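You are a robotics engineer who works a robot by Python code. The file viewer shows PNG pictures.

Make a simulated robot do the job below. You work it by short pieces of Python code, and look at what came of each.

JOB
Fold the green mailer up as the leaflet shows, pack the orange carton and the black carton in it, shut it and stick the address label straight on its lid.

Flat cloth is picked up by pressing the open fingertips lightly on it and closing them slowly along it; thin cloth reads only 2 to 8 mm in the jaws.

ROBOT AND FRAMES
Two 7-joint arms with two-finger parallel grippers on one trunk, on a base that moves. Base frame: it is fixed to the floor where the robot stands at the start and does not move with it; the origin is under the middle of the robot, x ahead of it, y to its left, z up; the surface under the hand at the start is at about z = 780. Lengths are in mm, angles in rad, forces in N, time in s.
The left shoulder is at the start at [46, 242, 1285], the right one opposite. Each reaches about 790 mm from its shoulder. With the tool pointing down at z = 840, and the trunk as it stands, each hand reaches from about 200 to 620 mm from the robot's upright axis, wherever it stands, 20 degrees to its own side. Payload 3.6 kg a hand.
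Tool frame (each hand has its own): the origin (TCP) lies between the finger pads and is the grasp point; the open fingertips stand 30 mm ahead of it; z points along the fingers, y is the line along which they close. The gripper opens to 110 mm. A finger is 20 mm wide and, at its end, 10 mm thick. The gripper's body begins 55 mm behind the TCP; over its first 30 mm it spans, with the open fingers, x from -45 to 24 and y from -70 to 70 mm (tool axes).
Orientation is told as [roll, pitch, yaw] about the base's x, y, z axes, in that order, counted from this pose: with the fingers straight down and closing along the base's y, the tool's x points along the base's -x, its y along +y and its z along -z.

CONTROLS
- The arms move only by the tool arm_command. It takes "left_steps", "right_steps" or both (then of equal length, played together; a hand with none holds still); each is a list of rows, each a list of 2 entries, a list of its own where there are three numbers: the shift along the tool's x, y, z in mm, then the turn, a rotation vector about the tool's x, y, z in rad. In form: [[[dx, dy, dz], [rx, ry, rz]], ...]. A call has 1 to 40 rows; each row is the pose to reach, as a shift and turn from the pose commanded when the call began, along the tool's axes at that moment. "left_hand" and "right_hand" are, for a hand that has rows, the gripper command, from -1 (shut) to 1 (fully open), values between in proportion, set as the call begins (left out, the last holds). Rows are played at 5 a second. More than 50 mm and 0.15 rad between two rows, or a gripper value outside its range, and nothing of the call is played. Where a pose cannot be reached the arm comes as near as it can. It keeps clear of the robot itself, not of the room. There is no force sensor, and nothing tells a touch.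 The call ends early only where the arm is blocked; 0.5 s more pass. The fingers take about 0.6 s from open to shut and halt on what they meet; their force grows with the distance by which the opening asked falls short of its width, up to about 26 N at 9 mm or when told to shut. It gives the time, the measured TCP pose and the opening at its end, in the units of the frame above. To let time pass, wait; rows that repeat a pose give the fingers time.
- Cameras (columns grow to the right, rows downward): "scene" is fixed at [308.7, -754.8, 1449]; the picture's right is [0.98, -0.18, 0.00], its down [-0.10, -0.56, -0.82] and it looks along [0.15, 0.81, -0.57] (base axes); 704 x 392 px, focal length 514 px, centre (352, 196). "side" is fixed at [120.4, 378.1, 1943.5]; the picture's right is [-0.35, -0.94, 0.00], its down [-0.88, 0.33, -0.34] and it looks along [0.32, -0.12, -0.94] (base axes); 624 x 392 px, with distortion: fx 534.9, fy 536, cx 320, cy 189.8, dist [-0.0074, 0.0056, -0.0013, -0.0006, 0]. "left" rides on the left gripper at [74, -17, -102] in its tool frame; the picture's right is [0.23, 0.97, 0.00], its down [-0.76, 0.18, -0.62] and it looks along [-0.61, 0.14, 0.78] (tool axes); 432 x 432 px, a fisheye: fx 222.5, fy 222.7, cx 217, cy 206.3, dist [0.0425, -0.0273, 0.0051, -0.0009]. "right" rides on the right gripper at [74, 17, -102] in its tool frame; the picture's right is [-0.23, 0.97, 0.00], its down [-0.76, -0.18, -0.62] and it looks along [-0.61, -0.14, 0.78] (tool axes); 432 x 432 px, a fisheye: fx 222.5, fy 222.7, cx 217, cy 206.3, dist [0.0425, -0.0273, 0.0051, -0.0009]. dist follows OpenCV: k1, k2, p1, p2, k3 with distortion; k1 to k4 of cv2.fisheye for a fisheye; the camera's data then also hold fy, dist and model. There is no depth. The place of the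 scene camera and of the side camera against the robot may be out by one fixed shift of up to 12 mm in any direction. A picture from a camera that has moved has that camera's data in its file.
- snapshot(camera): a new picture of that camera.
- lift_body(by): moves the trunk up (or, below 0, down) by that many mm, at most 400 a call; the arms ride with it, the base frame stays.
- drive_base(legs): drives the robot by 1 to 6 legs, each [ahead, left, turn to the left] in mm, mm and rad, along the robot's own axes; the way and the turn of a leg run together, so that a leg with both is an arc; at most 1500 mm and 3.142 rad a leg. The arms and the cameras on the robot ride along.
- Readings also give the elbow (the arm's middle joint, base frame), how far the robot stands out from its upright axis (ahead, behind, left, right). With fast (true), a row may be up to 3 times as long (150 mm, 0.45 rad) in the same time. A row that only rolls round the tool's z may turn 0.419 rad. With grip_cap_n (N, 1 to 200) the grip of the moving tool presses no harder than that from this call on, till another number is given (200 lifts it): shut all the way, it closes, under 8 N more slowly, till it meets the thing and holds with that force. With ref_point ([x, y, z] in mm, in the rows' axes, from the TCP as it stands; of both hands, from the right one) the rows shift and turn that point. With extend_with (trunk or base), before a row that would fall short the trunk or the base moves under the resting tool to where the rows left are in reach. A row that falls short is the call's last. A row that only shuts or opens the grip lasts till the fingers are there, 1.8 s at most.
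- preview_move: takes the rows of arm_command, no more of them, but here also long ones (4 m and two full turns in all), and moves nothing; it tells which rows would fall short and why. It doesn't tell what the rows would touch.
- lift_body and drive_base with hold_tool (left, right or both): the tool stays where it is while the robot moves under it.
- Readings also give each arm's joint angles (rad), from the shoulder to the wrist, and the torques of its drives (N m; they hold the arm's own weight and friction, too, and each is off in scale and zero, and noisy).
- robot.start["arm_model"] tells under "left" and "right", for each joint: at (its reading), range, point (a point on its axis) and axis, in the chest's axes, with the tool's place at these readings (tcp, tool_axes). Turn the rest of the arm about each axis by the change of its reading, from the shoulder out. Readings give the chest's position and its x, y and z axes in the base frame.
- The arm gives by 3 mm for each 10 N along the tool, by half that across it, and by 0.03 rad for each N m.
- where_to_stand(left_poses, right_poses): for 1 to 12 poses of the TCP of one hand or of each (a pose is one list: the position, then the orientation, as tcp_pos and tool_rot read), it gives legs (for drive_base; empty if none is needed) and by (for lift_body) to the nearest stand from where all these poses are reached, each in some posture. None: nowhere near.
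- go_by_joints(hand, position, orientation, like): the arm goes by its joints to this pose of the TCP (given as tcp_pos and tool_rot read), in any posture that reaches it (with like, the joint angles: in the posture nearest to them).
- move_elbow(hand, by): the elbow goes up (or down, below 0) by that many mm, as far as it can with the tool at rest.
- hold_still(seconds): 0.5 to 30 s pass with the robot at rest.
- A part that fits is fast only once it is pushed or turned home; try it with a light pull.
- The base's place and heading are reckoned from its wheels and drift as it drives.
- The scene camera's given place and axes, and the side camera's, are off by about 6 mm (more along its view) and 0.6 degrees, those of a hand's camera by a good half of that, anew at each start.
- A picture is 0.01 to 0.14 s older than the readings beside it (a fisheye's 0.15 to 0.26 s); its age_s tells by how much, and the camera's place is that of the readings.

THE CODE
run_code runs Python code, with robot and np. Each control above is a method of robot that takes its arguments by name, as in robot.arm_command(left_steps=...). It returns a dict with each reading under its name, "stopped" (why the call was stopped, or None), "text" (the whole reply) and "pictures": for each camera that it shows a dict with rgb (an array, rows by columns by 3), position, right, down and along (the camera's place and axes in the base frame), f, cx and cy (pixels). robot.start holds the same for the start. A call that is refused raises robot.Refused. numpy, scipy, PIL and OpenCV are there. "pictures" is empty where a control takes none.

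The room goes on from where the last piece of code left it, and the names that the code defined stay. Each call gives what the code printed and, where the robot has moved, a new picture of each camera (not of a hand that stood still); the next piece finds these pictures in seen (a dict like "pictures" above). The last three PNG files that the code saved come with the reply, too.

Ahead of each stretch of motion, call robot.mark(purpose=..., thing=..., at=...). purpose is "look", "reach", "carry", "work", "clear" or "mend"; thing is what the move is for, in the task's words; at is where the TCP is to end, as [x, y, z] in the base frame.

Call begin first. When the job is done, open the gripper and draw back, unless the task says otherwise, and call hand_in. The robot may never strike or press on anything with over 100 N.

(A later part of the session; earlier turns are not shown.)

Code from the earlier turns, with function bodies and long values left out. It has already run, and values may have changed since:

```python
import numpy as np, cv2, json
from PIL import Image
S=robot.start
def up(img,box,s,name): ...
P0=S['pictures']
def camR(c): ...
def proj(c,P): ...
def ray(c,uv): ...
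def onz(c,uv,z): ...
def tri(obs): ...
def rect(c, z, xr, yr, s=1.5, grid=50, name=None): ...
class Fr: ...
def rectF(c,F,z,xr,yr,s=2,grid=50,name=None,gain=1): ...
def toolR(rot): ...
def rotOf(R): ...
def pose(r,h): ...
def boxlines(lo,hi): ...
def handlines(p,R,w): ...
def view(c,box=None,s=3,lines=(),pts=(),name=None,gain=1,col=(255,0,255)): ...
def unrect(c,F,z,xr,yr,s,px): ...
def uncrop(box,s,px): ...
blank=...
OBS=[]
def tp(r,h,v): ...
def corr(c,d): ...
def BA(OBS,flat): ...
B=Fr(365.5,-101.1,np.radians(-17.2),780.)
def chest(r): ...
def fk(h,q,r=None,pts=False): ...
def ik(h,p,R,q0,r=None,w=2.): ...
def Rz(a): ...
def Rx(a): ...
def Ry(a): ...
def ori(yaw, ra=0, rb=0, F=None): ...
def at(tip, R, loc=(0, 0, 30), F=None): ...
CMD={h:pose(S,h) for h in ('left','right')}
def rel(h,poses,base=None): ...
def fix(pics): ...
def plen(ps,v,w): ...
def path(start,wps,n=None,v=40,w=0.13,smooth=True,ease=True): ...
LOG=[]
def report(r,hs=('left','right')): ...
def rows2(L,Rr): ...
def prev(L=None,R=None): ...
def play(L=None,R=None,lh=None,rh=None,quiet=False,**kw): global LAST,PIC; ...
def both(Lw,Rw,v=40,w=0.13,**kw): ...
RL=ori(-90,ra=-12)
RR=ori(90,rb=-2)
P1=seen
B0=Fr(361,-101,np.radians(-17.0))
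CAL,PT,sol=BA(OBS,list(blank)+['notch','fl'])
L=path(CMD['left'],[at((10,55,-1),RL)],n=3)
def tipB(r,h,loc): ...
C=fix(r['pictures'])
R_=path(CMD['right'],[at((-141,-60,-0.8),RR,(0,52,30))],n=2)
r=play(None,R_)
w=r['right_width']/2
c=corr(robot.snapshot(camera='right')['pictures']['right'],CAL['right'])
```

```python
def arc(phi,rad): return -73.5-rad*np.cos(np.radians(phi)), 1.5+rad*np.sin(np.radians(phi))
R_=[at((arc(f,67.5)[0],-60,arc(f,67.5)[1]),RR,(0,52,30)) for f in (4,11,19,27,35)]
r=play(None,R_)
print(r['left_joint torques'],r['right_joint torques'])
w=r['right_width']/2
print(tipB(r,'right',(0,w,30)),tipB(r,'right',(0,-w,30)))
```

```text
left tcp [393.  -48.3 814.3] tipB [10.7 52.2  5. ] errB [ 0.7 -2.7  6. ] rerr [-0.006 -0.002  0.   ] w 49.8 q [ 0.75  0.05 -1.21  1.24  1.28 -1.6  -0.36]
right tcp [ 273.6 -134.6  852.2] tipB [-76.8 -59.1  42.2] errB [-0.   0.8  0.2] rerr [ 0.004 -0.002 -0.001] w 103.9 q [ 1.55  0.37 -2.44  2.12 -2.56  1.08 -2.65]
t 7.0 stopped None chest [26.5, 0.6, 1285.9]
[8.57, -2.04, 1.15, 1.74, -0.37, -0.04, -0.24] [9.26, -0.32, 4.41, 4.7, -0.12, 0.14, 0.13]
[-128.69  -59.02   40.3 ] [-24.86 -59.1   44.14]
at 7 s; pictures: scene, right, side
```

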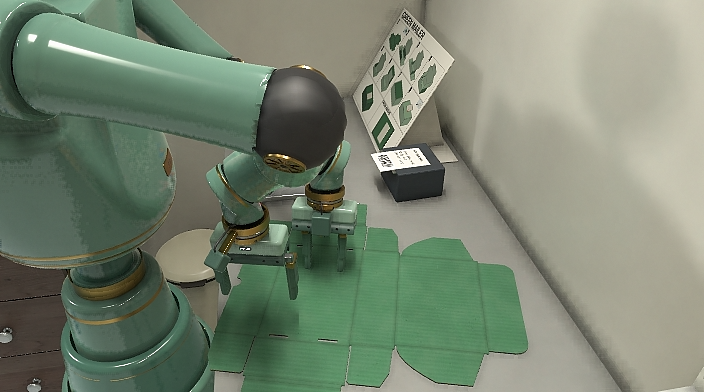

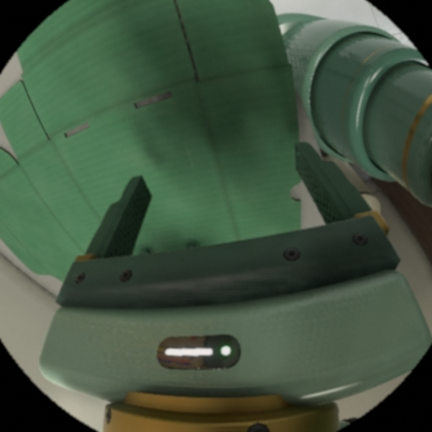

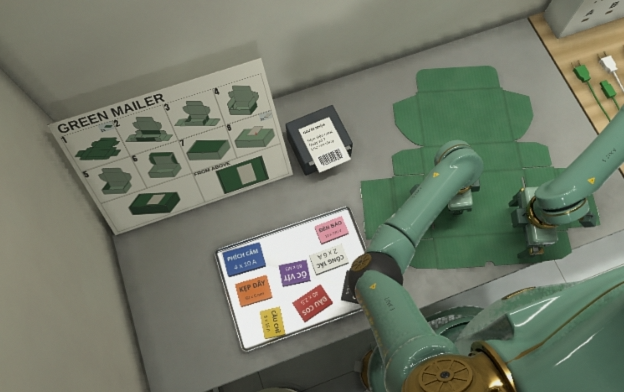

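```python
A0,B0_,TH=74.5,117.5,2.4
def T(R=np.eye(3),t=(0,0,0)): M=np.eye(4);M[:3,:3]=R;M[:3,3]=t;return M
def panels(g):
    # each panel: local x = away from its hinge, y along the hinge, z = inside face normal
    G=lambda k:g.get(k,0.); P={}
    def hinge(par,o,d,ang): return par@T(Rz(d),(o[0],o[1],0))@T(Ry(-ang))
    base=T(t=(0,0,1.8)); P['base']=(base,[(A0,B0_),(A0,-B0_),(-A0,-B0_),(-A0,B0_)])
    for i,s in enumerate((1,-1)):
        for j,t in enumerate((1,-1)): P['slot%d%d'%(i,j)]=(base,[(t*24.3,s*108.8),(t*55.3,s*108.8),(t*55.3,s*113.2),(t*24.3,s*113.2)])
    f=hinge(base,(-A0,0),180,G('f')); P['f']=(f,[(0,114.5),(70.5,114.5),(70.5,10),(63,7),(61,0),(63,-7),(70.5,-10),(70.5,-114.5),(0,-114.5)])
    k=hinge(base,(A0,0),0,G('k')); P['k']=(k,[(0,114.5),(70.5,114.5),(70.5,-114.5),(0,-114.5)])
    ear=[(0,2.5),(67,2.5),(71,7),(71,53.5),(47,66),(0,68.5)]
    for n,par,s in (('efr',f,1),('efl',f,-1),('ekl',k,1),('ekr',k,-1)):
        P[n]=(hinge(par,(0,s*114.5),90*s,G(n)),[(x,-s*y) for x,y in ear])
    for n,s in (('l',1),('r',-1)):
        w=hinge(base,(0,s*B0_),90*s,G('s'+n)); P['s'+n]=(w,[(0,A0),(71,A0),(71,-A0),(0,-A0)])
        t=hinge(w,(71,0),0,G('t'+n)); P['t'+n]=(t,[(0,72),(7,72),(7,-72),(0,-72)])
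        P['i'+n]=(hinge(t,(7,0),0,G('i'+n)),[(0,72),(69,69.4),(69,52),(72.5,51),(72.5,28),(69,27),(69,-27),(72.5,-28),(72.5,-51),(69,-52),(69,-69.4),(0,-72)])
    l=hinge(k,(70.5,0),0,G('lid')); P['lid']=(l,[(0,107.5),(147.5,107.5),(147.5,-107.5),(0,-107.5)])
    P['tuck']=(hinge(l,(147.5,0),0,G('tuck')),[(0,104),(48,102),(59,97),(65,85),(65,-85),(59,-97),(48,-102),(0,-104)])
    df=[(0,3),(12,5),(27,15),(44,35),(61,65),(61,120),(0,141)]
    for n,s in (('dl',1),('dr',-1)): P[n]=(hinge(l,(0,s*107.5),90*s,G(n)),[(x,-s*y) for x,y in df])
    return P
def poly3(M,pl): return np.array([(M@[x,y,0,1])[:3] for x,y in pl])
def blines(g,F=None,only=None):
    F=F or B; L=[]
    for n,(M,pl) in panels(g).items():
        if only and n not in only: continue
        X=F.w(poly3(M,pl)); L+=[(X[i],X[(i+1)%len(X)]) for i in range(len(X))]
    return L
def snap(*ks): return {k:corr(robot.snapshot(camera=k)['pictures'][k],CAL[k]) for k in ks}
C=snap('scene','side','left','right')
view(C['scene'],(190,180,550,392),4,blines({}),name='a.png',gain=1.2)
view(C['right'],(0,0,432,270),3.5,blines({}),name='b.png',gain=1.5)
view(C['left'],(0,0,432,270),3.5,blines({}),name='c.png',gain=1.5)
```

```text
at 7 s; pictures: a.png, b.png, c.png
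```

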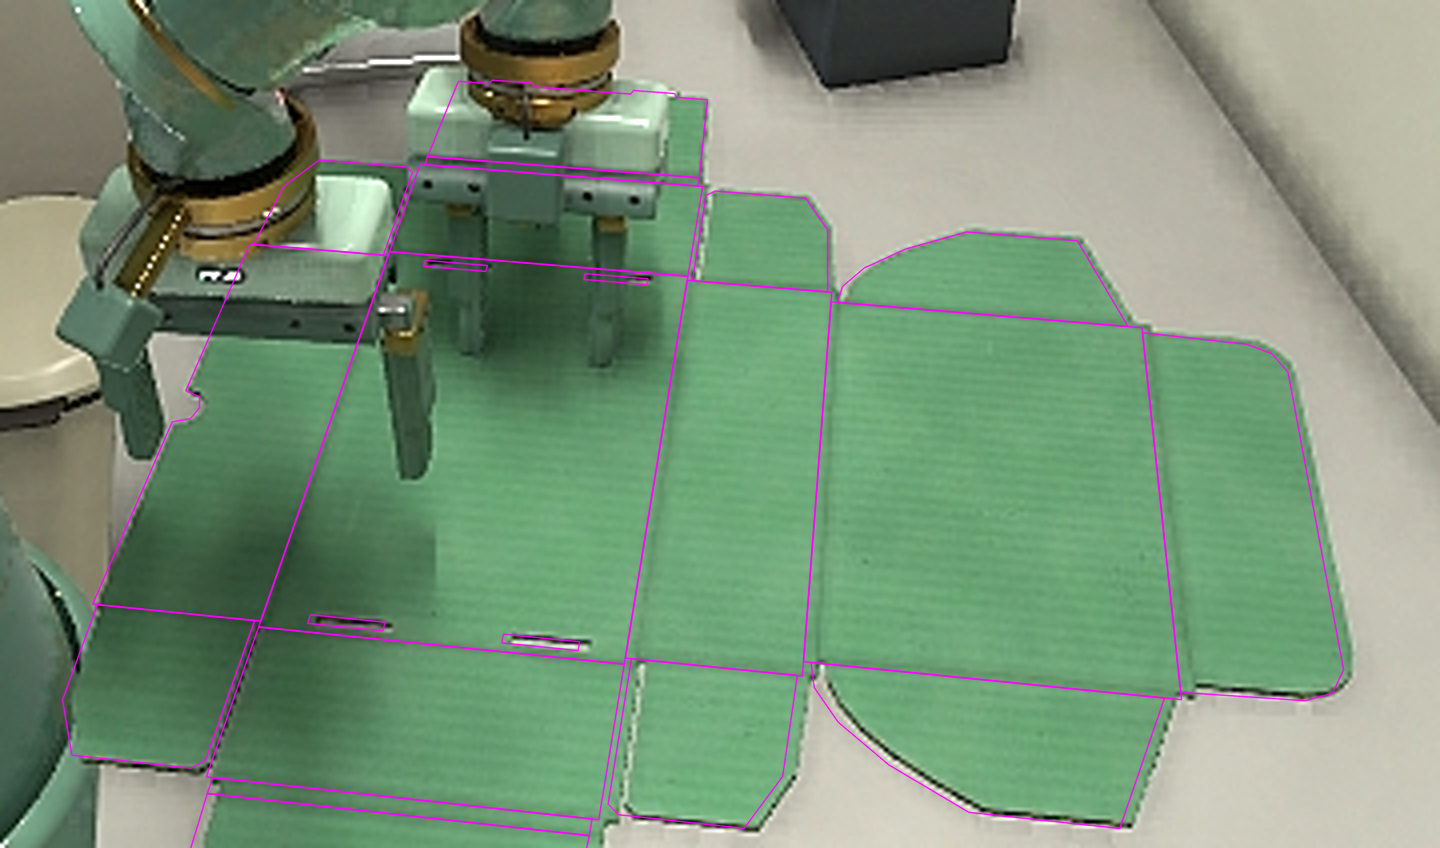

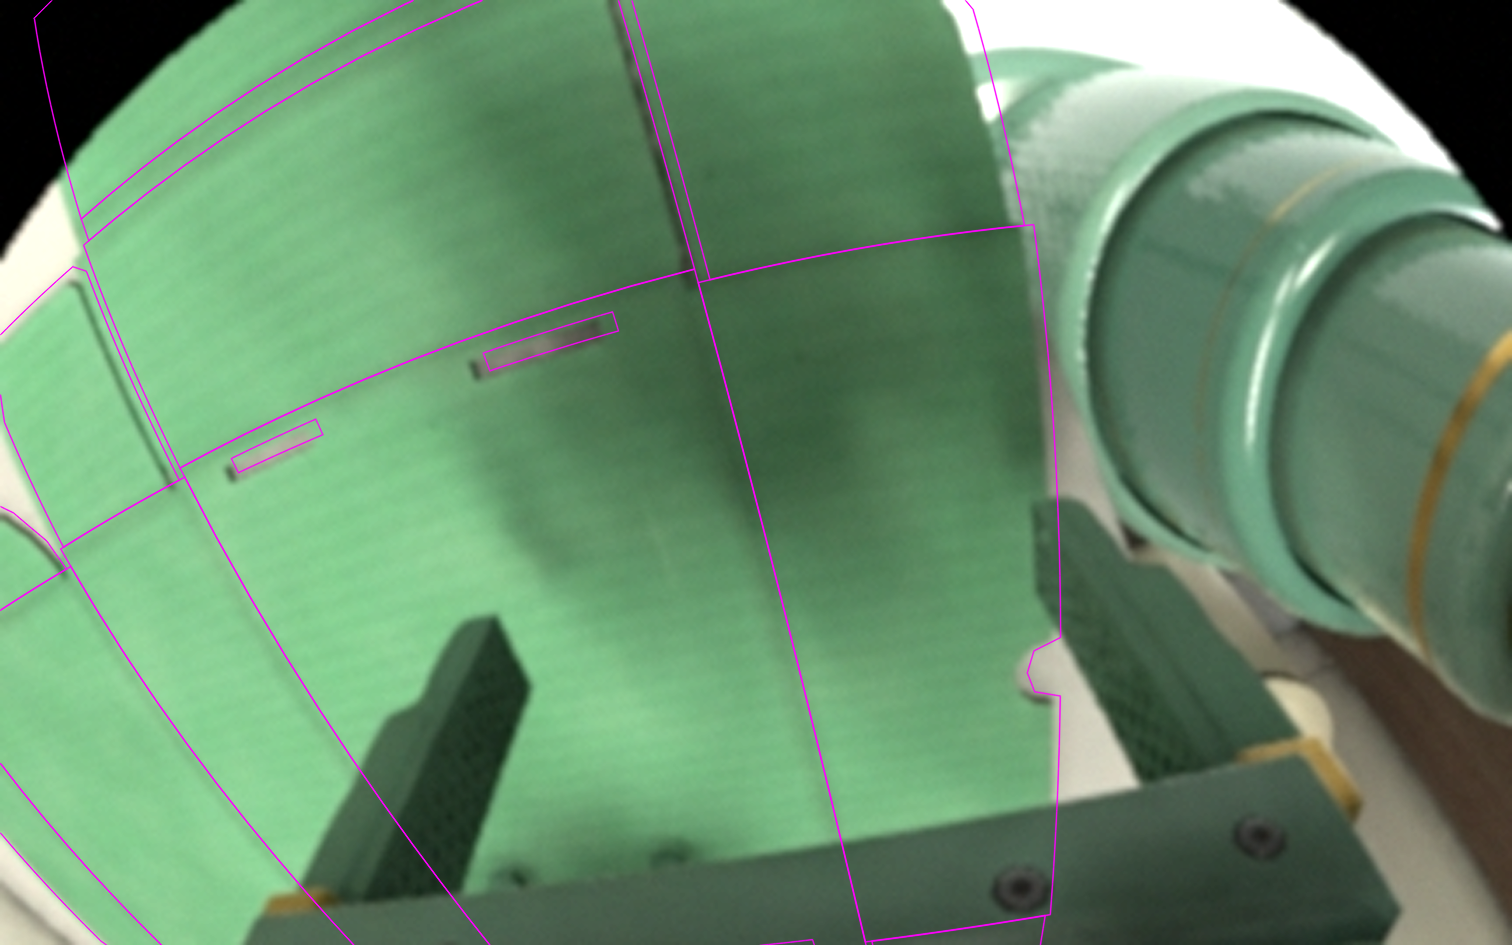

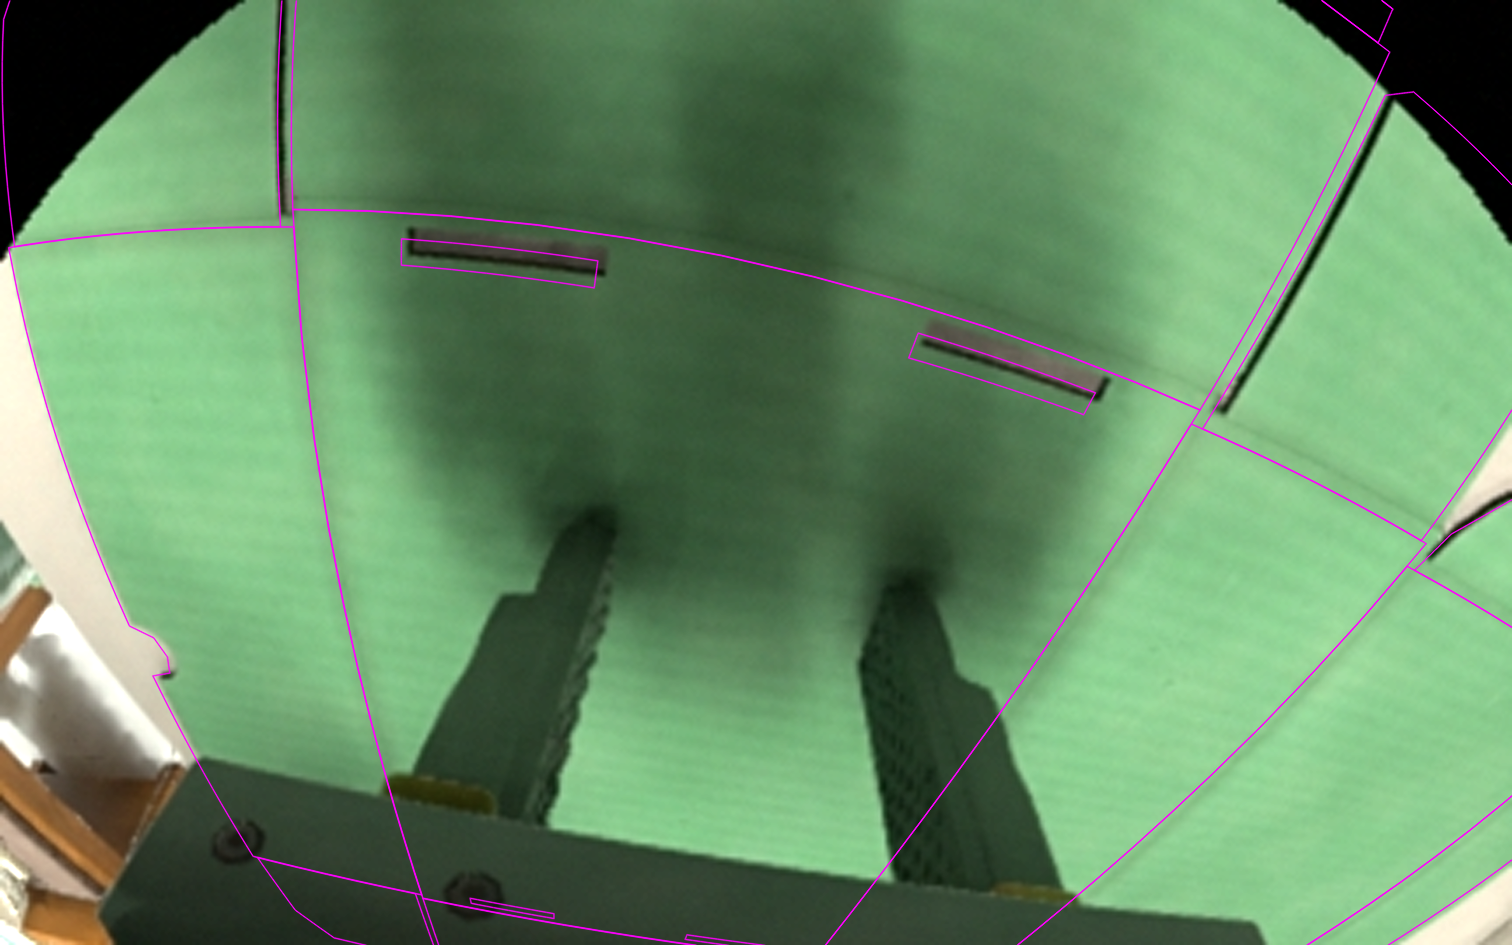

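```python
def jac(h,r,loc=(0,0,30)):
    q=np.array(r[h+'_joint angles']); p,R=fk(h,q,r); x=p+R@np.array(loc,float); J=np.zeros((3,7))
    for i in range(7):
        d=q.copy(); d[i]+=1e-4; p2,R2=fk(h,d,r); J[:,i]=(p2+R2@np.array(loc,float)-x)/1e-4/1000
    return J
def force(h,r,r0,loc=(0,0,30)):
    J=jac(h,r,loc); d=np.array(r[h+'_joint torques'])-np.array(r0[h+'_joint torques']); wt=1/np.array([.5,.5,.4,.4,.1,.1,.1])
    F=np.linalg.lstsq(J.T*wt[:,None],d*wt,rcond=None)[0]; return (B.R.T@F).round(1),(d-J.T@F).round(2)
for i in (1,2,3):
    print(i,'L',force('left',LOG[i],LOG[0]),'R',force('right',LOG[i],LOG[0],(0,52,30)))
```

```text
1 L (array([  0.8,  -0.7, -11.9]), array([ 0.56, -0.48, -0.74, -0.05, -0.02, -0.03,  0.03])) R (array([-1.4, -0.1, -4.4]), array([-0.13,  0.48,  0.31, -0.44,  0.08, -0.05, -0.1 ]))
2 L (array([ -0.2,  -0.5, -11.9]), array([ 0.82, -0.68, -0.88, -0.29, -0.01, -0.04, -0.  ])) R (array([ 3.5, -0.7, -3.7]), array([-0.19,  0.11,  0.59, -0.92,  0.18, -0.02, -0.05]))
3 L (array([  0.8,  -1.2, -13.3]), array([ 0.61, -0.49, -0.79, -0.07, -0.02, -0.03, -0.21])) R (array([ 0.1, -0.3,  1.1]), array([-0.09, -0.65,  0.32, -0.47,  0.08,  0.03, -0.05]))
at 7 s; pictures: none, as the robot has not moved
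```

```python
RR=ori(90,rb=-3)
L=path(CMD['left'],[at((10,55,-7),RL)],n=4)
R_=path(CMD['right'],[at((-146,-50,14),RR,(0,52,30)),at((-147,-45,-0.8),RR,(0,52,30))],n=3)+[at((-142,-45,-1),RR,(0,52,30)),at((-135,-45,-1),RR,(0,52,30))]
robot.mark(purpose='mend',thing='green mailer: front wall edge',at=R_[-1][0].tolist())
r=play(L,R_)
def fr(r,loc=(0,52,30)):
    print('F L',force('left',r,LOG[0])[0],'R',force('right',r,LOG[0],loc)[0]); w=r['right_width']/2
    print(tipB(r,'right',(0,w,30)),tipB(r,'right',(0,-w,30)))
fr(r)
C=snap('right')
view(C['right'],(200,60,380,260),5,name='a.png',gain=1.5)
```

```text
left tcp [393.1 -48.3 814.1] tipB [10.8 52.2  4.8] errB [ 0.8 -2.6 11.8] rerr [-0.006 -0.002  0.   ] w 49.8 q [ 0.75  0.04 -1.21  1.23  1.28 -1.6  -0.37]
right tcp [ 264.4 -118.9  812.5] tipB [-90.2 -46.9   2.5] errB [-6.7 -1.9  0.8] rerr [0.001 0.015 0.005] w 106.1 q [ 1.43  0.29 -2.44  1.99 -2.6   1.06 -2.62]
t 8.2 stopped None chest [24.1, 1.4, 1286.6]
F L [  1.   -2.9 -26. ] R [ 8.3 -0.6 -2.6]
[-143.22  -47.15    0.56] [-37.19 -46.58   4.48]
at 8 s; pictures: scene, right, side, a.png
```

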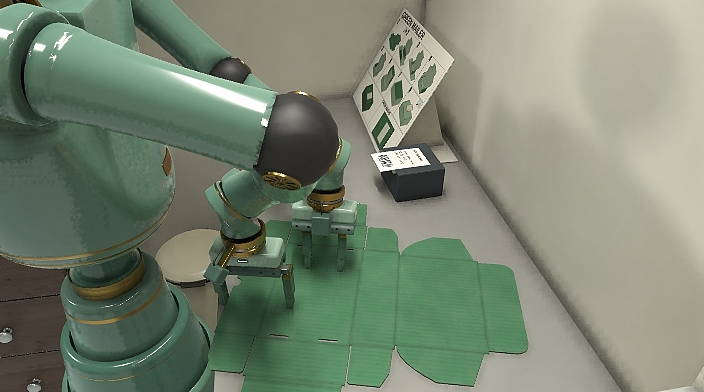

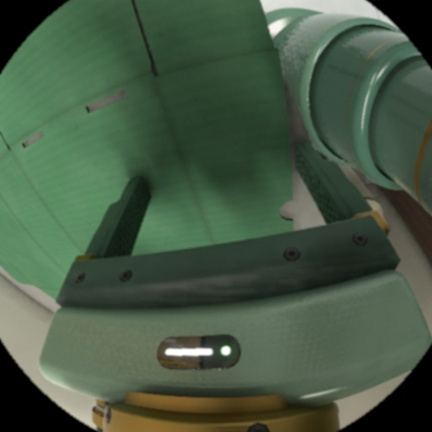

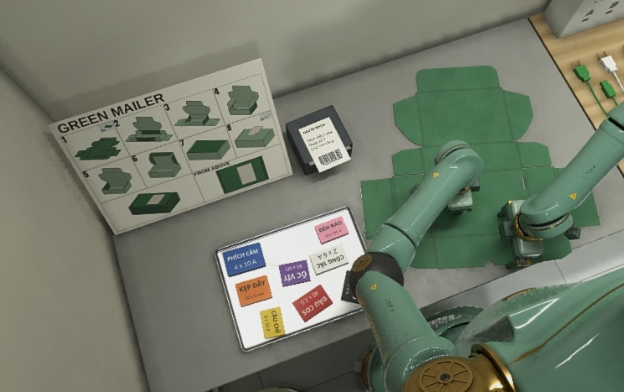

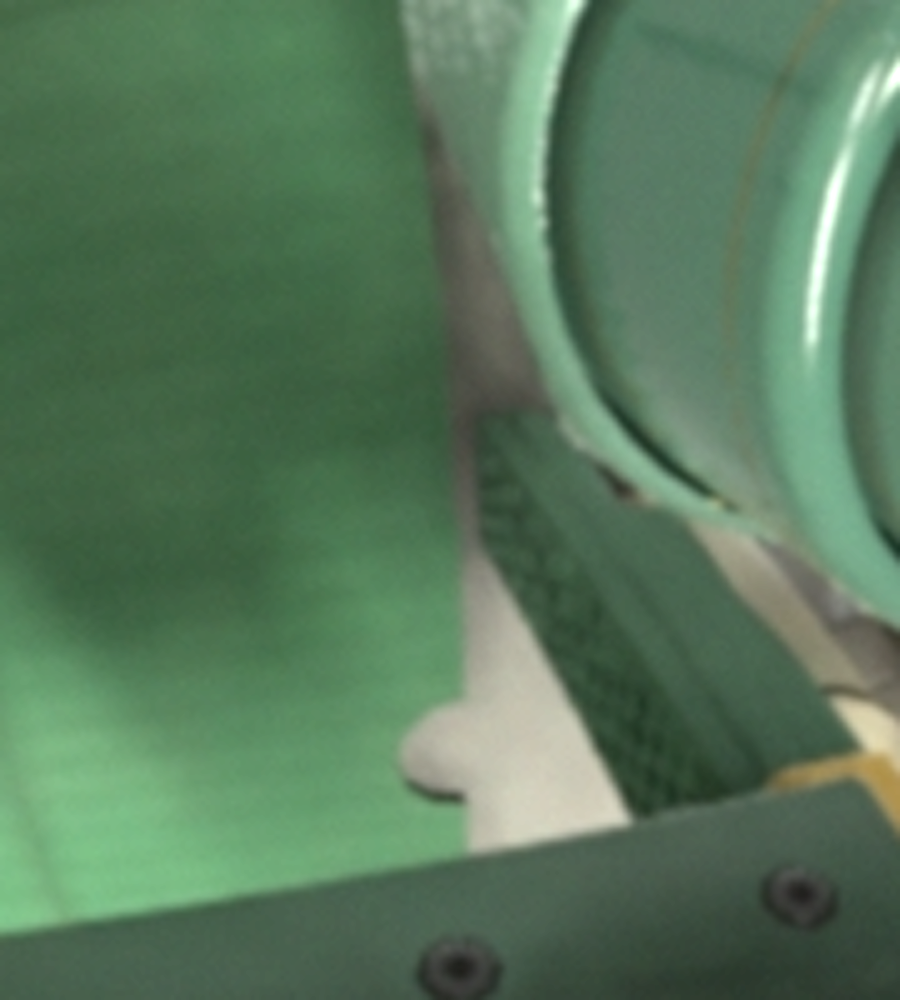

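```python
C=snap('right','left','scene')
a=rectF(C['right'],B,3,(-170,-100),(-130,30),8,grid=10,gain=1.5)
b=view(C['right'],(260,110,340,200),12,handlines(*pose(r,'right'),r['right_width']),gain=1.5)
Image.fromarray(a).save('a.png'); Image.fromarray(b).save('b.png')
view(C['scene'],(190,260,270,340),12,handlines(*pose(r,'right'),r['right_width'])[:0],name='c.png',gain=1.3)
```

```text
at 8 s; pictures: a.png, b.png, c.png
```

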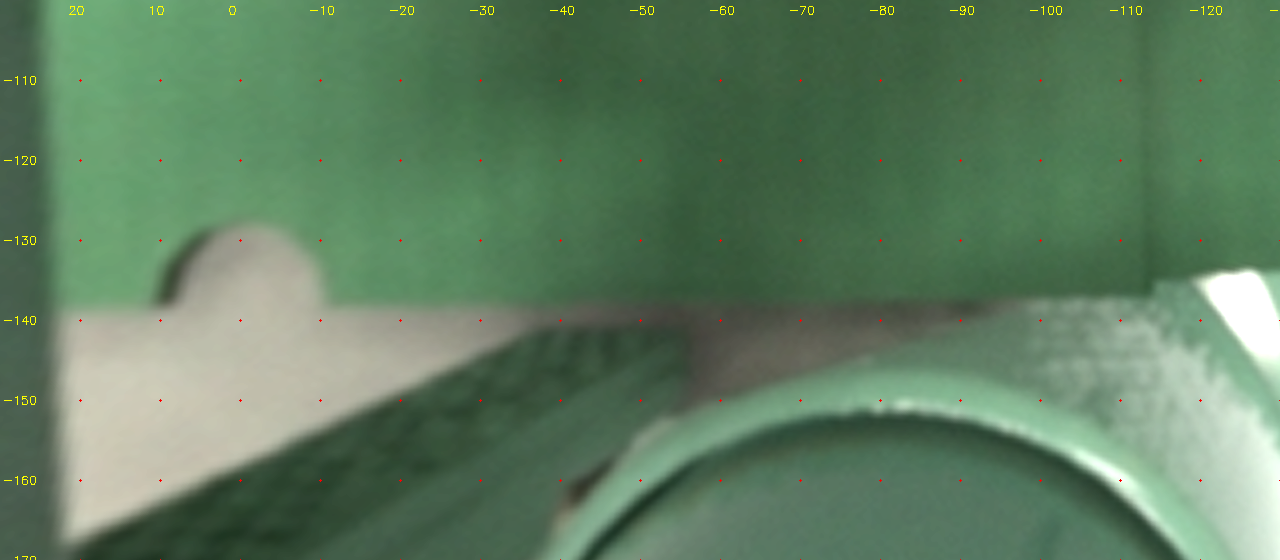

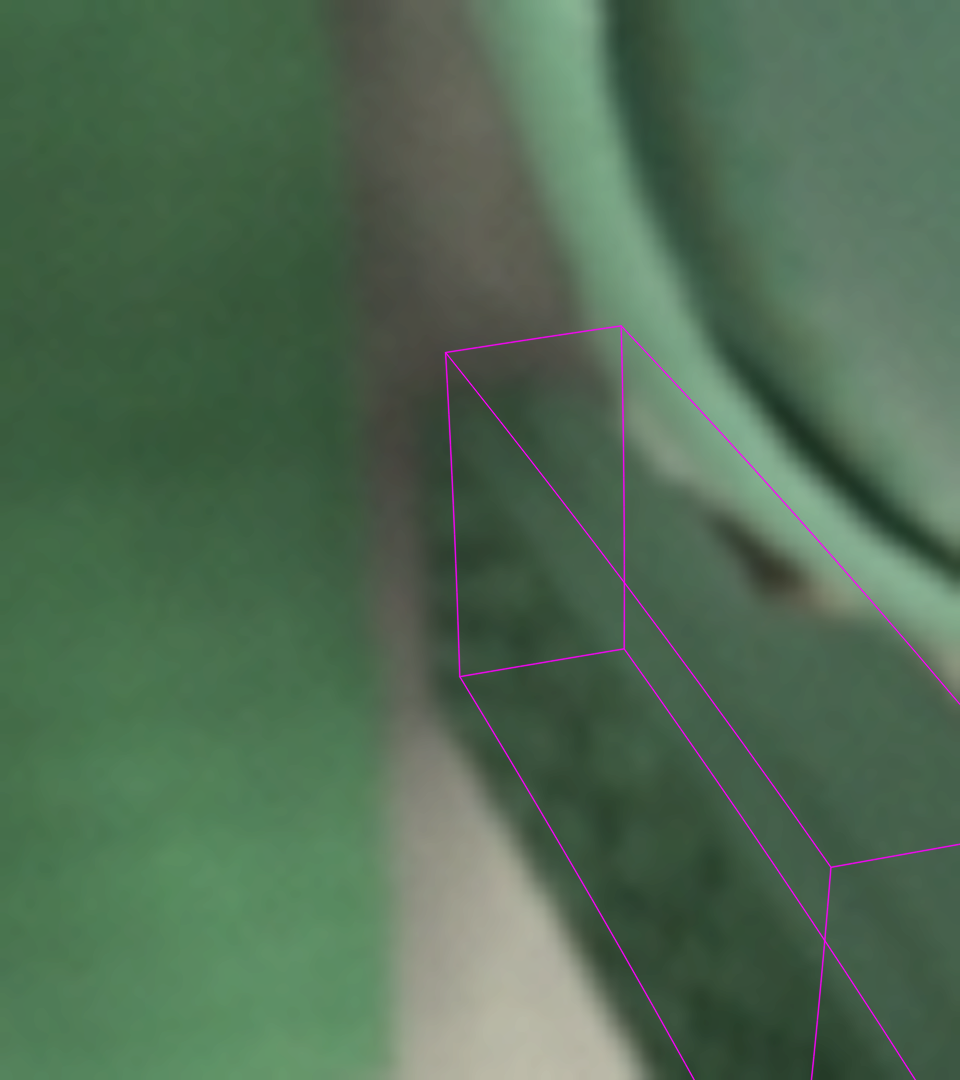

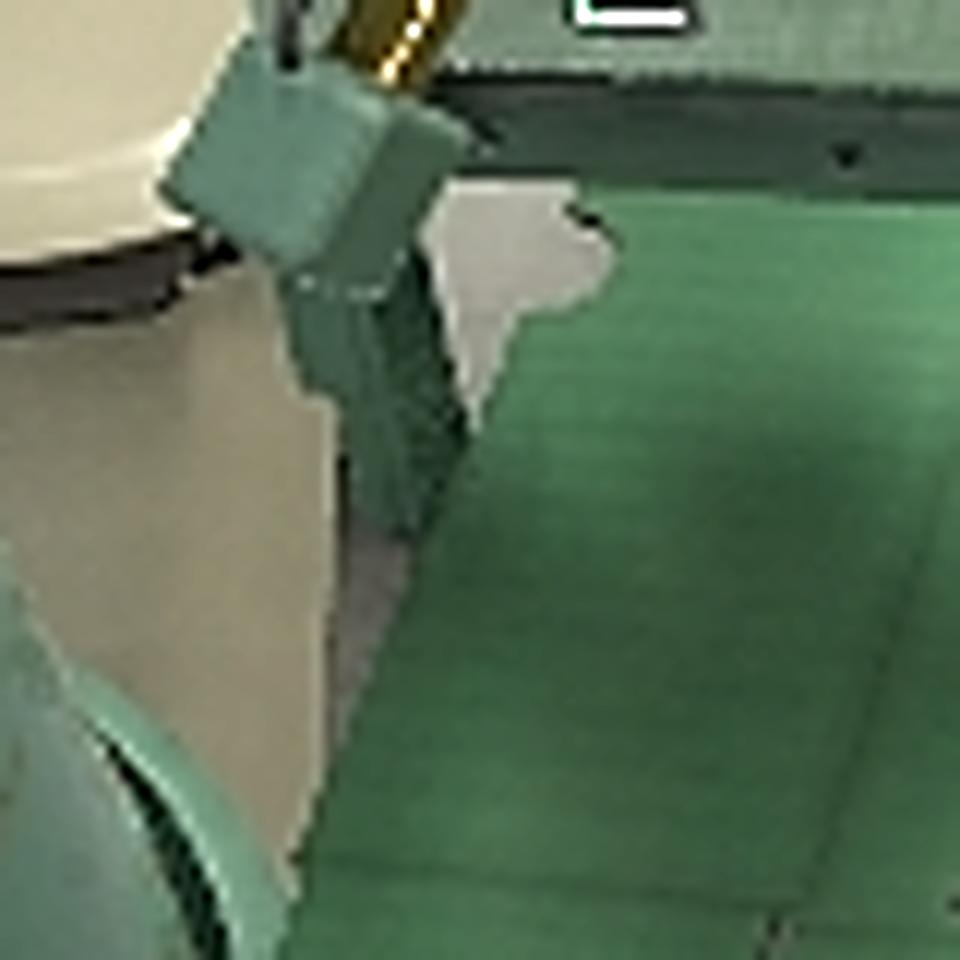

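```python
R_=[at((a,-45,z),RR,(0,52,30)) for a,z in ((-134,0.2),(-133.5,4),(-132.5,11))]
robot.mark(purpose='work',thing='green mailer: front wall',at=R_[-1][0].tolist())
r=play(None,R_); fr(r)
C=snap('right','scene')
a=view(C['right'],(240,90,360,240),6,gain=1.5); b=view(C['scene'],(190,250,290,375),7.2,gain=1.3)
Image.fromarray(np.hstack([a,b])).save('a.png')
```

```text
left tcp [394.4 -49.2 813.9] tipB [12.4 51.8  4.6] errB [ 2.3 -3.1 11.6] rerr [-0.003 -0.004  0.004] w 49.8 q [ 0.75  0.04 -1.21  1.23  1.28 -1.6  -0.37]
right tcp [ 267.3 -119.7  822.2] tipB [-87.1 -46.9  12.2] errB [-6.2 -1.8 -1.5] rerr [-0.003  0.012  0.005] w 105.8 q [ 1.46  0.3  -2.44  2.02 -2.59  1.07 -2.63]
t 9.0 stopped None chest [23.1, -0.3, 1286.2]
F L [ -1.8  -3.2 -24.5] R [6.8 2.5 0.3]
[-139.96  -47.18   10.11] [-34.25 -46.6   14.34]
at 9 s; pictures: scene, right, side, a.png
```

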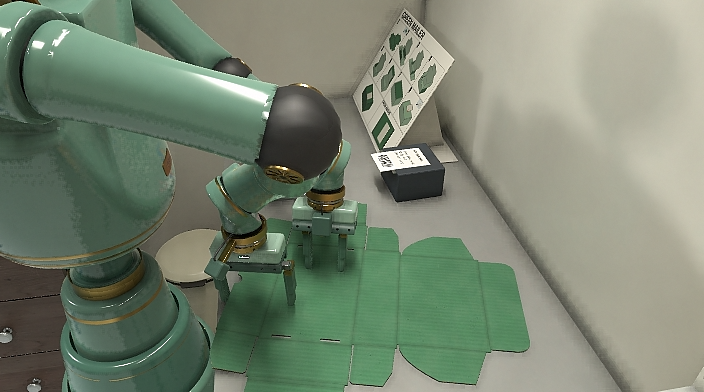

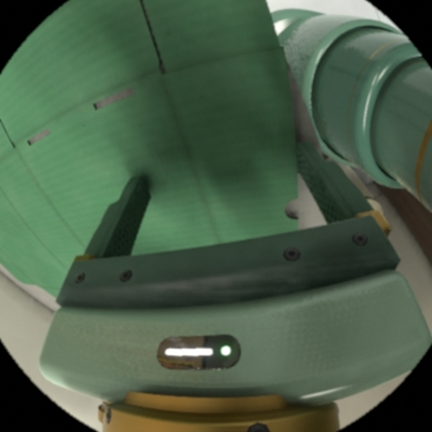

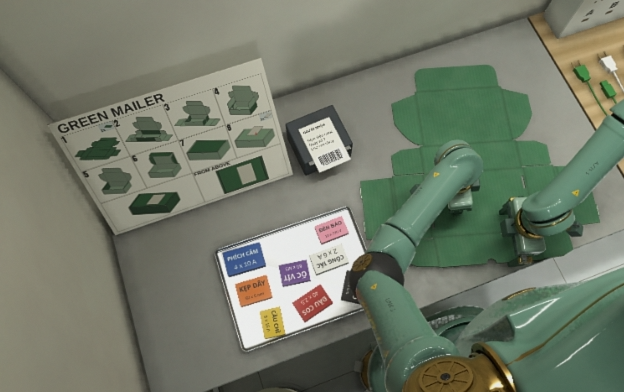

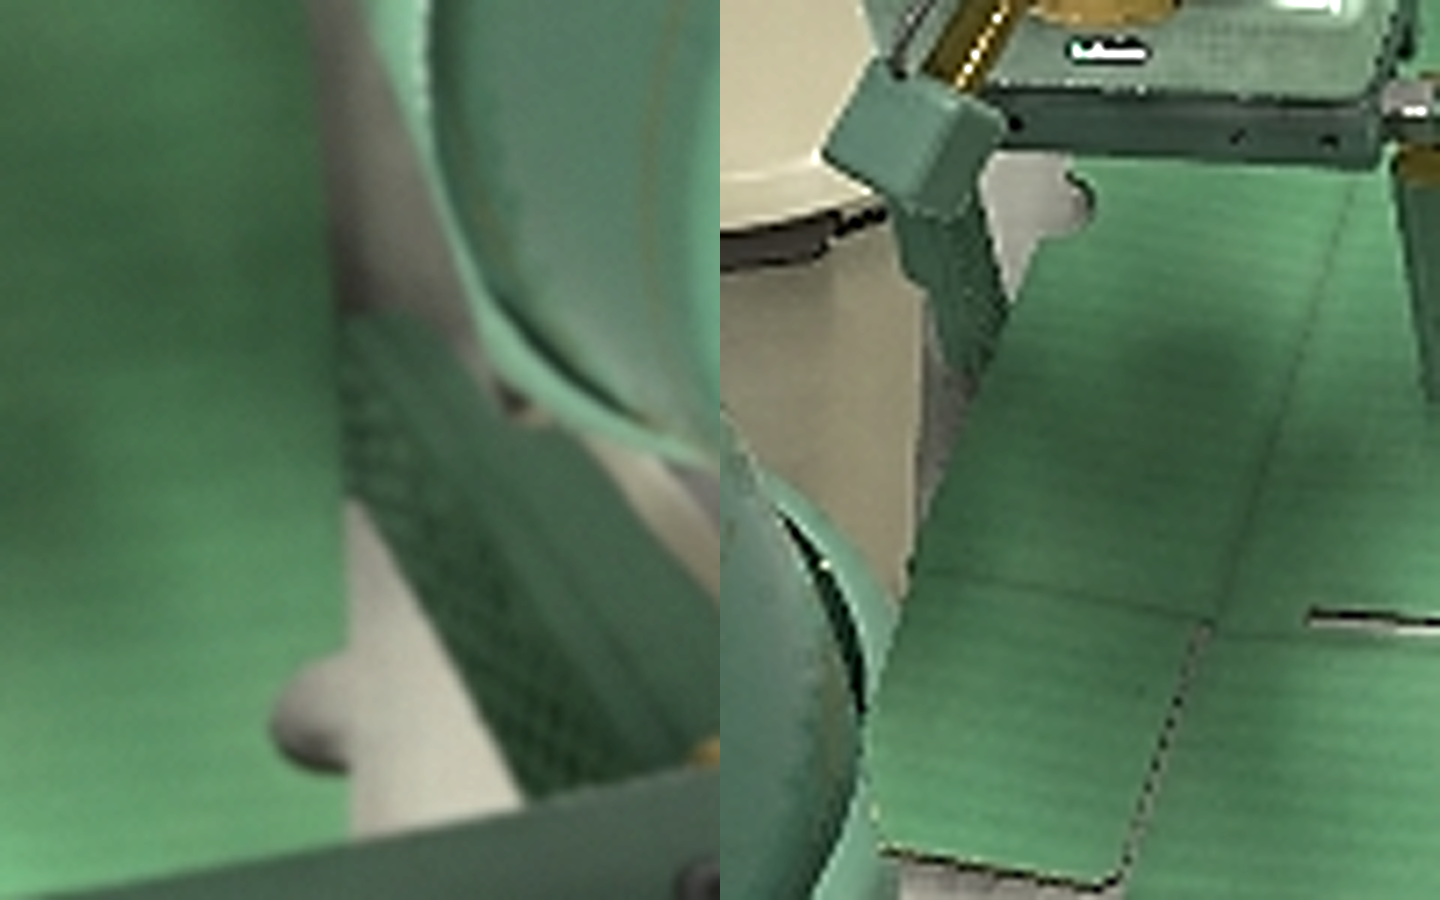

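```python
def hook(phi,h0,rad,pre):
    c,s=np.cos(np.radians(phi)),np.sin(np.radians(phi))
    return h0-rad*c+pre*c, 1.0+rad*s-0.5*pre*s
R_=[at((hook(f,-69.5,70.5,p)[0],-45,hook(f,-69.5,70.5,p)[1]),RR,(0,52,30)) for f,p in ((17,7),(27,7),(37,6.5),(47,6),(55,5))]
r=play(None,R_); fr(r)
C=snap('right','scene')
a=view(C['right'],(200,40,380,240),4.5,gain=1.5); b=view(C['scene'],(190,220,340,370),6,gain=1.3)
Image.fromarray(np.hstack([a,b])).save('a.png')
```

```text
left tcp [394.7 -49.4 813.9] tipB [12.7 51.7  4.6] errB [ 2.6 -3.2 11.6] rerr [-0.005 -0.004  0.004] w 49.4 q [ 0.75  0.04 -1.21  1.22  1.28 -1.6  -0.37]
right tcp [ 294.1 -127.7  869.9] tipB [-59.1 -46.4  59.9] errB [-3.6 -1.5  0.5] rerr [0.003 0.01  0.005] w 104.8 q [ 1.61  0.36 -2.41  2.09 -2.45  1.07 -2.72]
t 10.5 stopped None chest [25.0, 1.3, 1287.2]
F L [ -0.9  -3.3 -26.2] R [5.3 0.5 1.6]
[-111.43  -46.7    57.73] [ -6.73 -46.15  62.13]
at 10 s; pictures: scene, right, side, a.png
```

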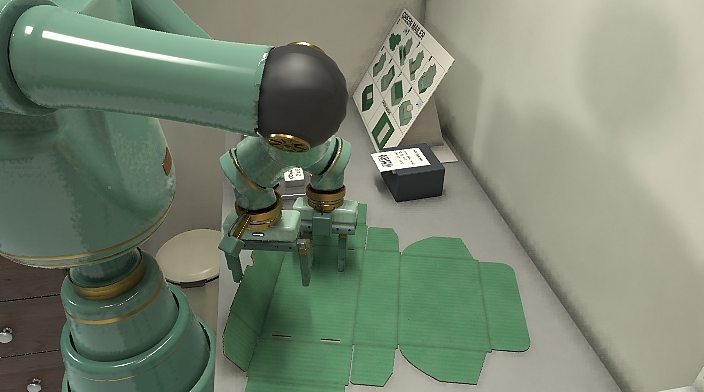

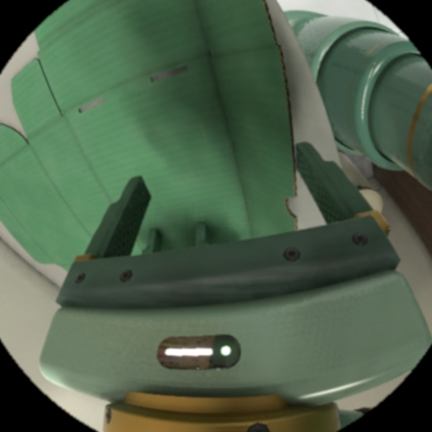

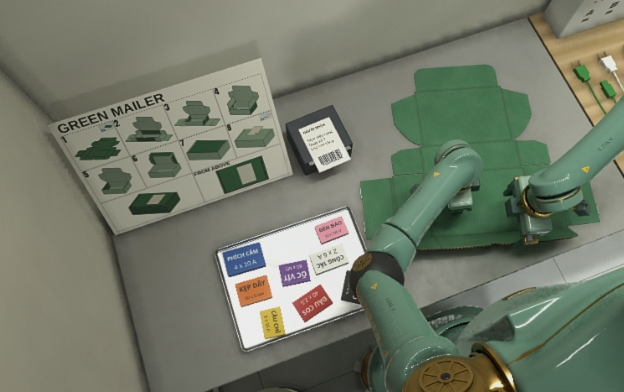

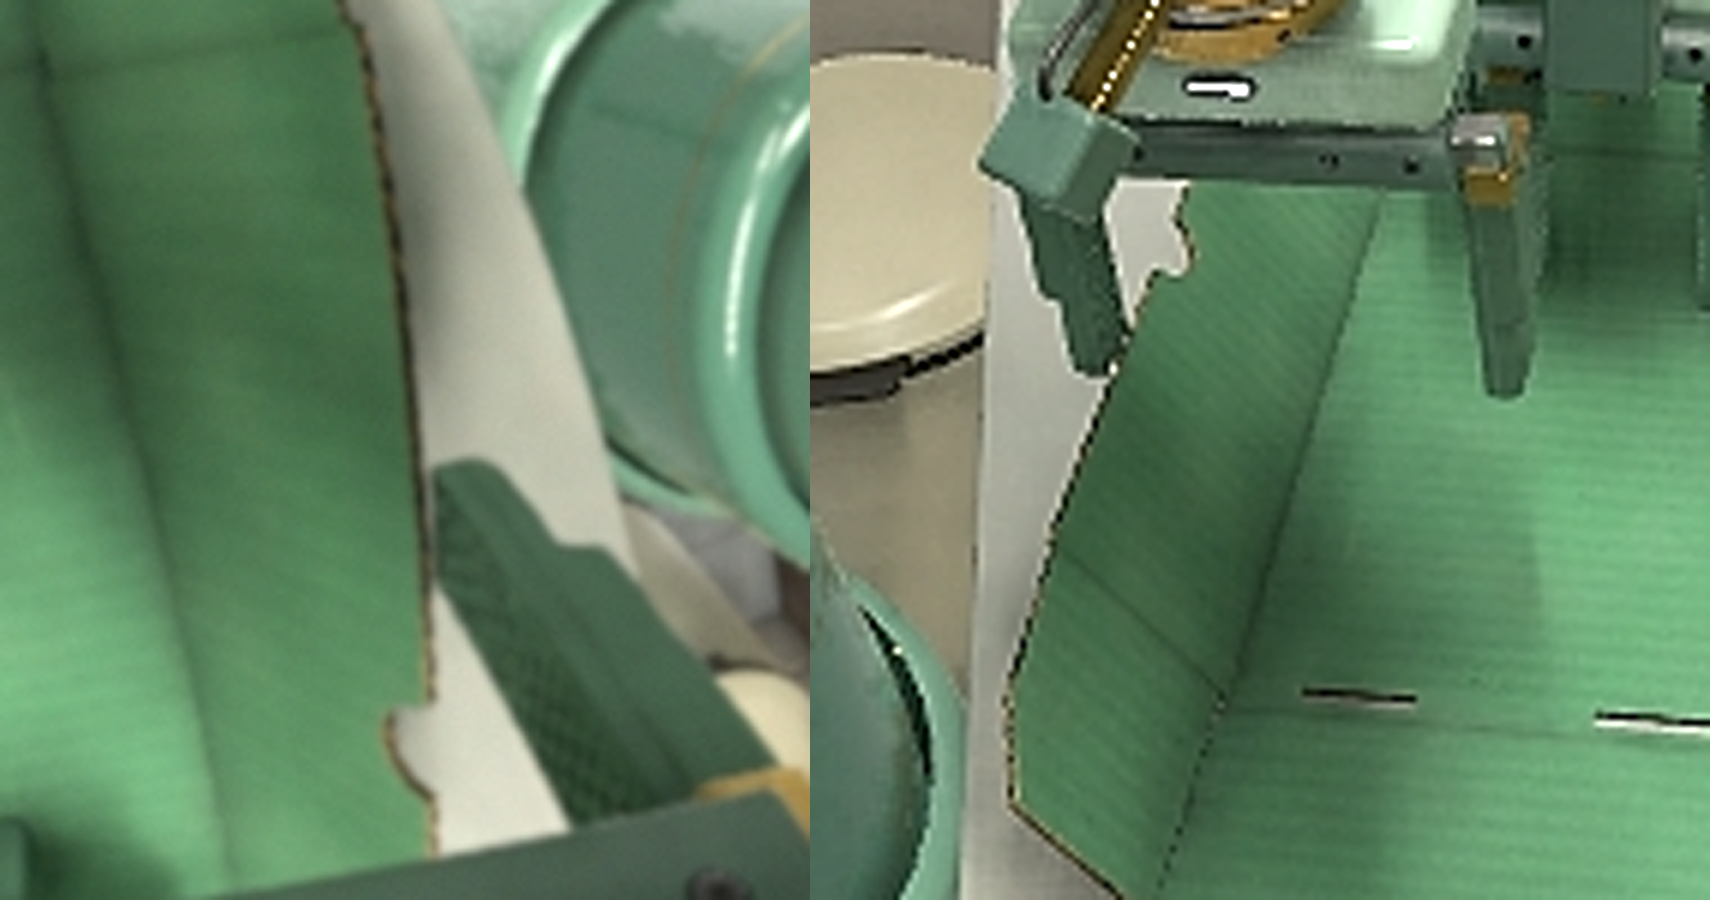

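```python
R_=[at((a,-45,z),RR,(0,52,30)) for a,z in ((-98.5,57),(-87,54),(-72,49),(-57,45),(-43,43))]
r=play(None,R_); fr(r)
Cmax=snap('right','scene','left','side'); rmax=r
a=view(Cmax['scene'],(190,180,400,392),4,gain=1.3)
b=view(Cmax['right'],(0,0,432,424),2,gain=1.3)
Image.fromarray(np.hstack([a,b])).save('a.png')
```

```text
left tcp [394.7 -49.3 813.9] tipB [12.7 51.7  4.6] errB [ 2.6 -3.1 11.6] rerr [-0.005 -0.004  0.004] w 49.4 q [ 0.75  0.04 -1.21  1.22  1.28 -1.59 -0.37]
right tcp [ 356.6 -145.9  856.1] tipB [  6.1 -45.3  46.1] errB [-2.6 -0.4  0.4] rerr [0.004 0.006 0.   ] w 104.8 q [ 1.62  0.39 -2.42  1.89 -2.25  0.93 -2.94]
t 11.9 stopped None chest [25.1, 1.4, 1287.2]
F L [ -1.3  -2.9 -25. ] R [ 5.6 -1.   1.4]
[-46.22 -45.32  43.72] [ 58.47 -45.3   48.54]
at 12 s; pictures: scene, right, side, a.png
```

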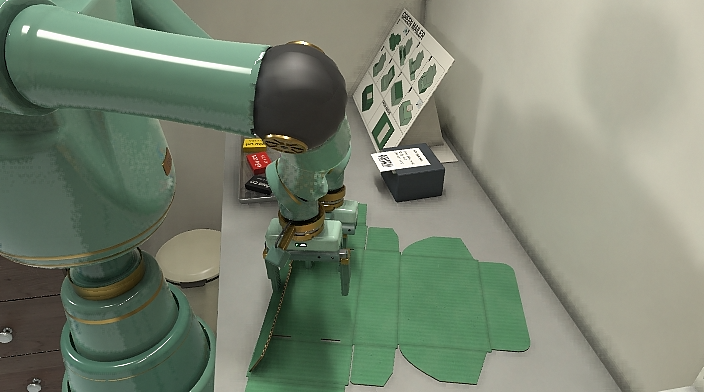

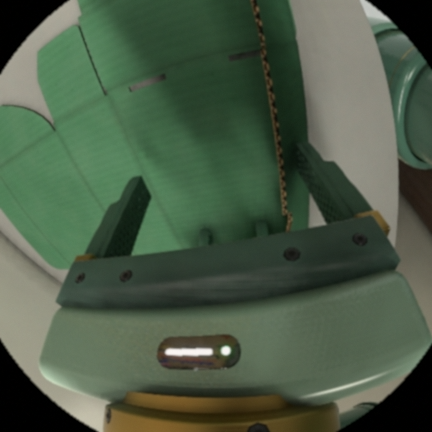

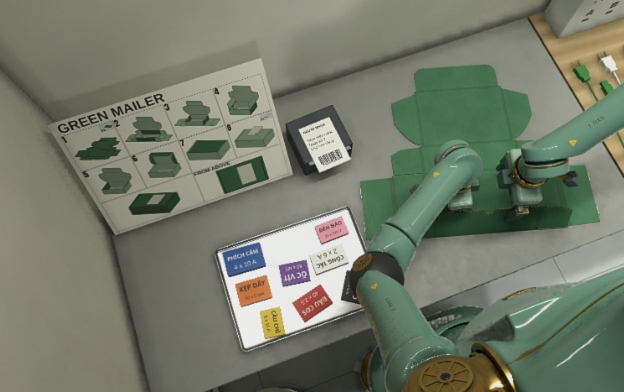

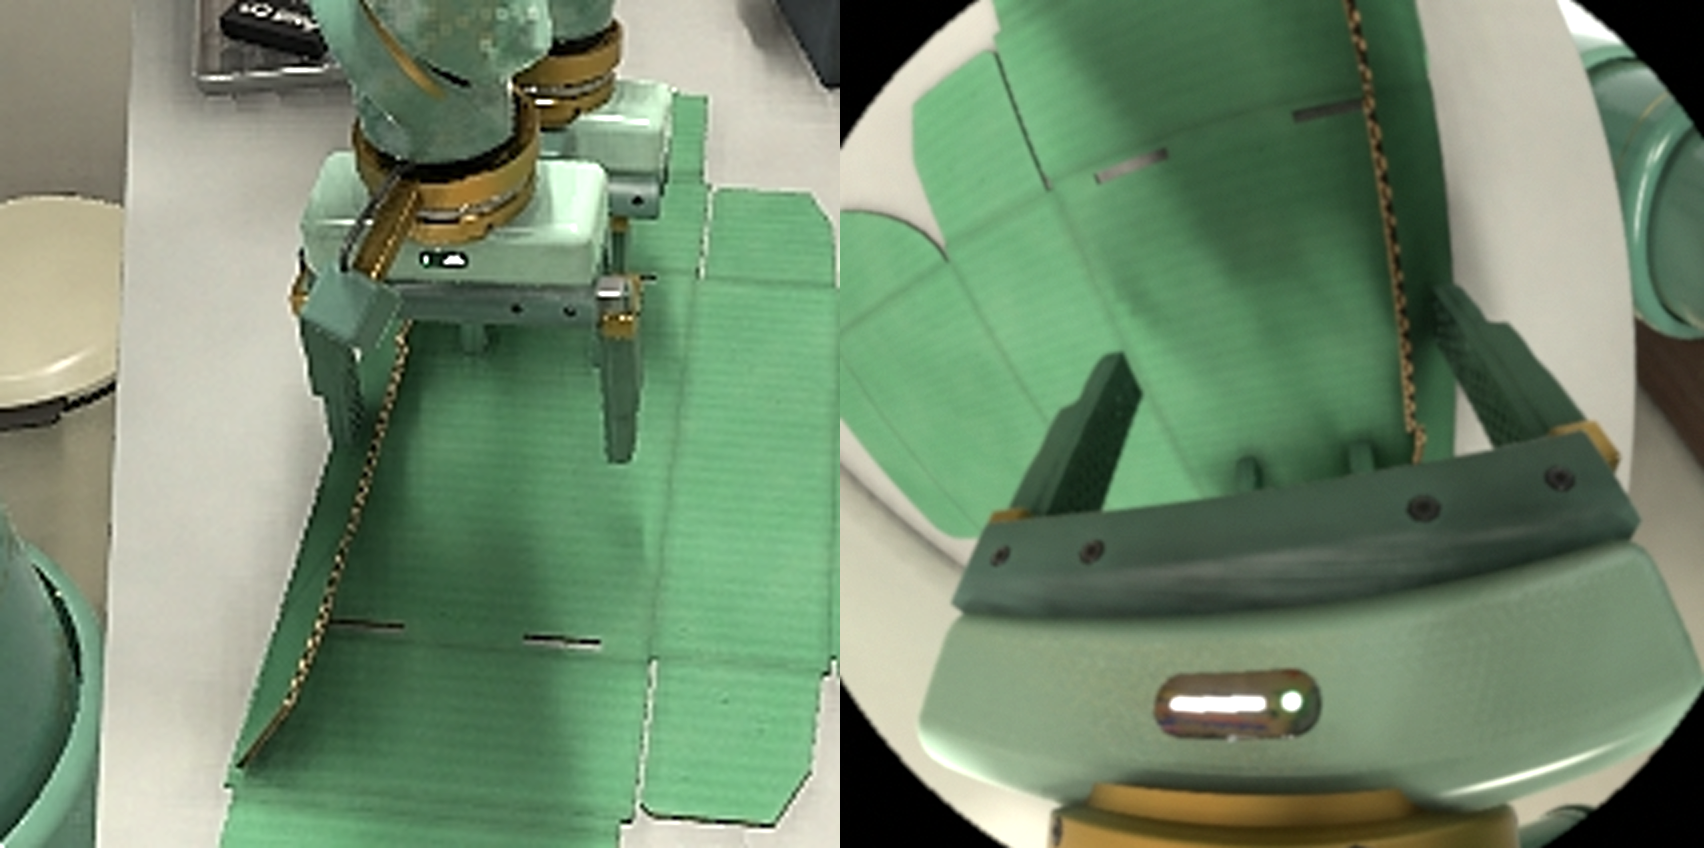

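```python
R_=[at((a,-45,z),RR,(0,52,30)) for a,z in ((-62,50),(-84,55))]
robot.mark(purpose='clear',thing='green mailer: front wall',at=R_[-1][0].tolist())
r=play(None,R_); fr(r)
C=snap('right','scene','left','side')
B1=Fr(*B.w([4,2,0])[:2],B.h+np.radians(0.8))
a=view(C['scene'],(190,180,400,392),4,blines({'f':90},B1),gain=1.3)
b=view(C['right'],(0,0,432,424),2,blines({'f':90},B1),gain=1.3)
Image.fromarray(np.hstack([a,b])).save('a.png')
```

```text
left tcp [394.7 -49.4 813.9] tipB [12.7 51.7  4.6] errB [ 2.6 -3.2 11.6] rerr [-0.005 -0.004  0.004] w 49.4 q [ 0.75  0.04 -1.21  1.23  1.28 -1.6  -0.37]
right tcp [ 319.2 -135.6  868.5] tipB [-32.4 -46.6  58.5] errB [-0.4 -1.6  0.8] rerr [ 0.002 -0.001  0.002] w 104.2 q [ 1.62  0.38 -2.4   2.03 -2.39  1.03 -2.8 ]
t 13.4 stopped None chest [25.4, 1.2, 1286.7]
F L [ -0.6  -3.1 -25.8] R [2.  0.4 1.9]
[-84.47 -46.7   55.78] [ 19.59 -46.47  61.3 ]
at 13 s; pictures: scene, right, side, a.png
```

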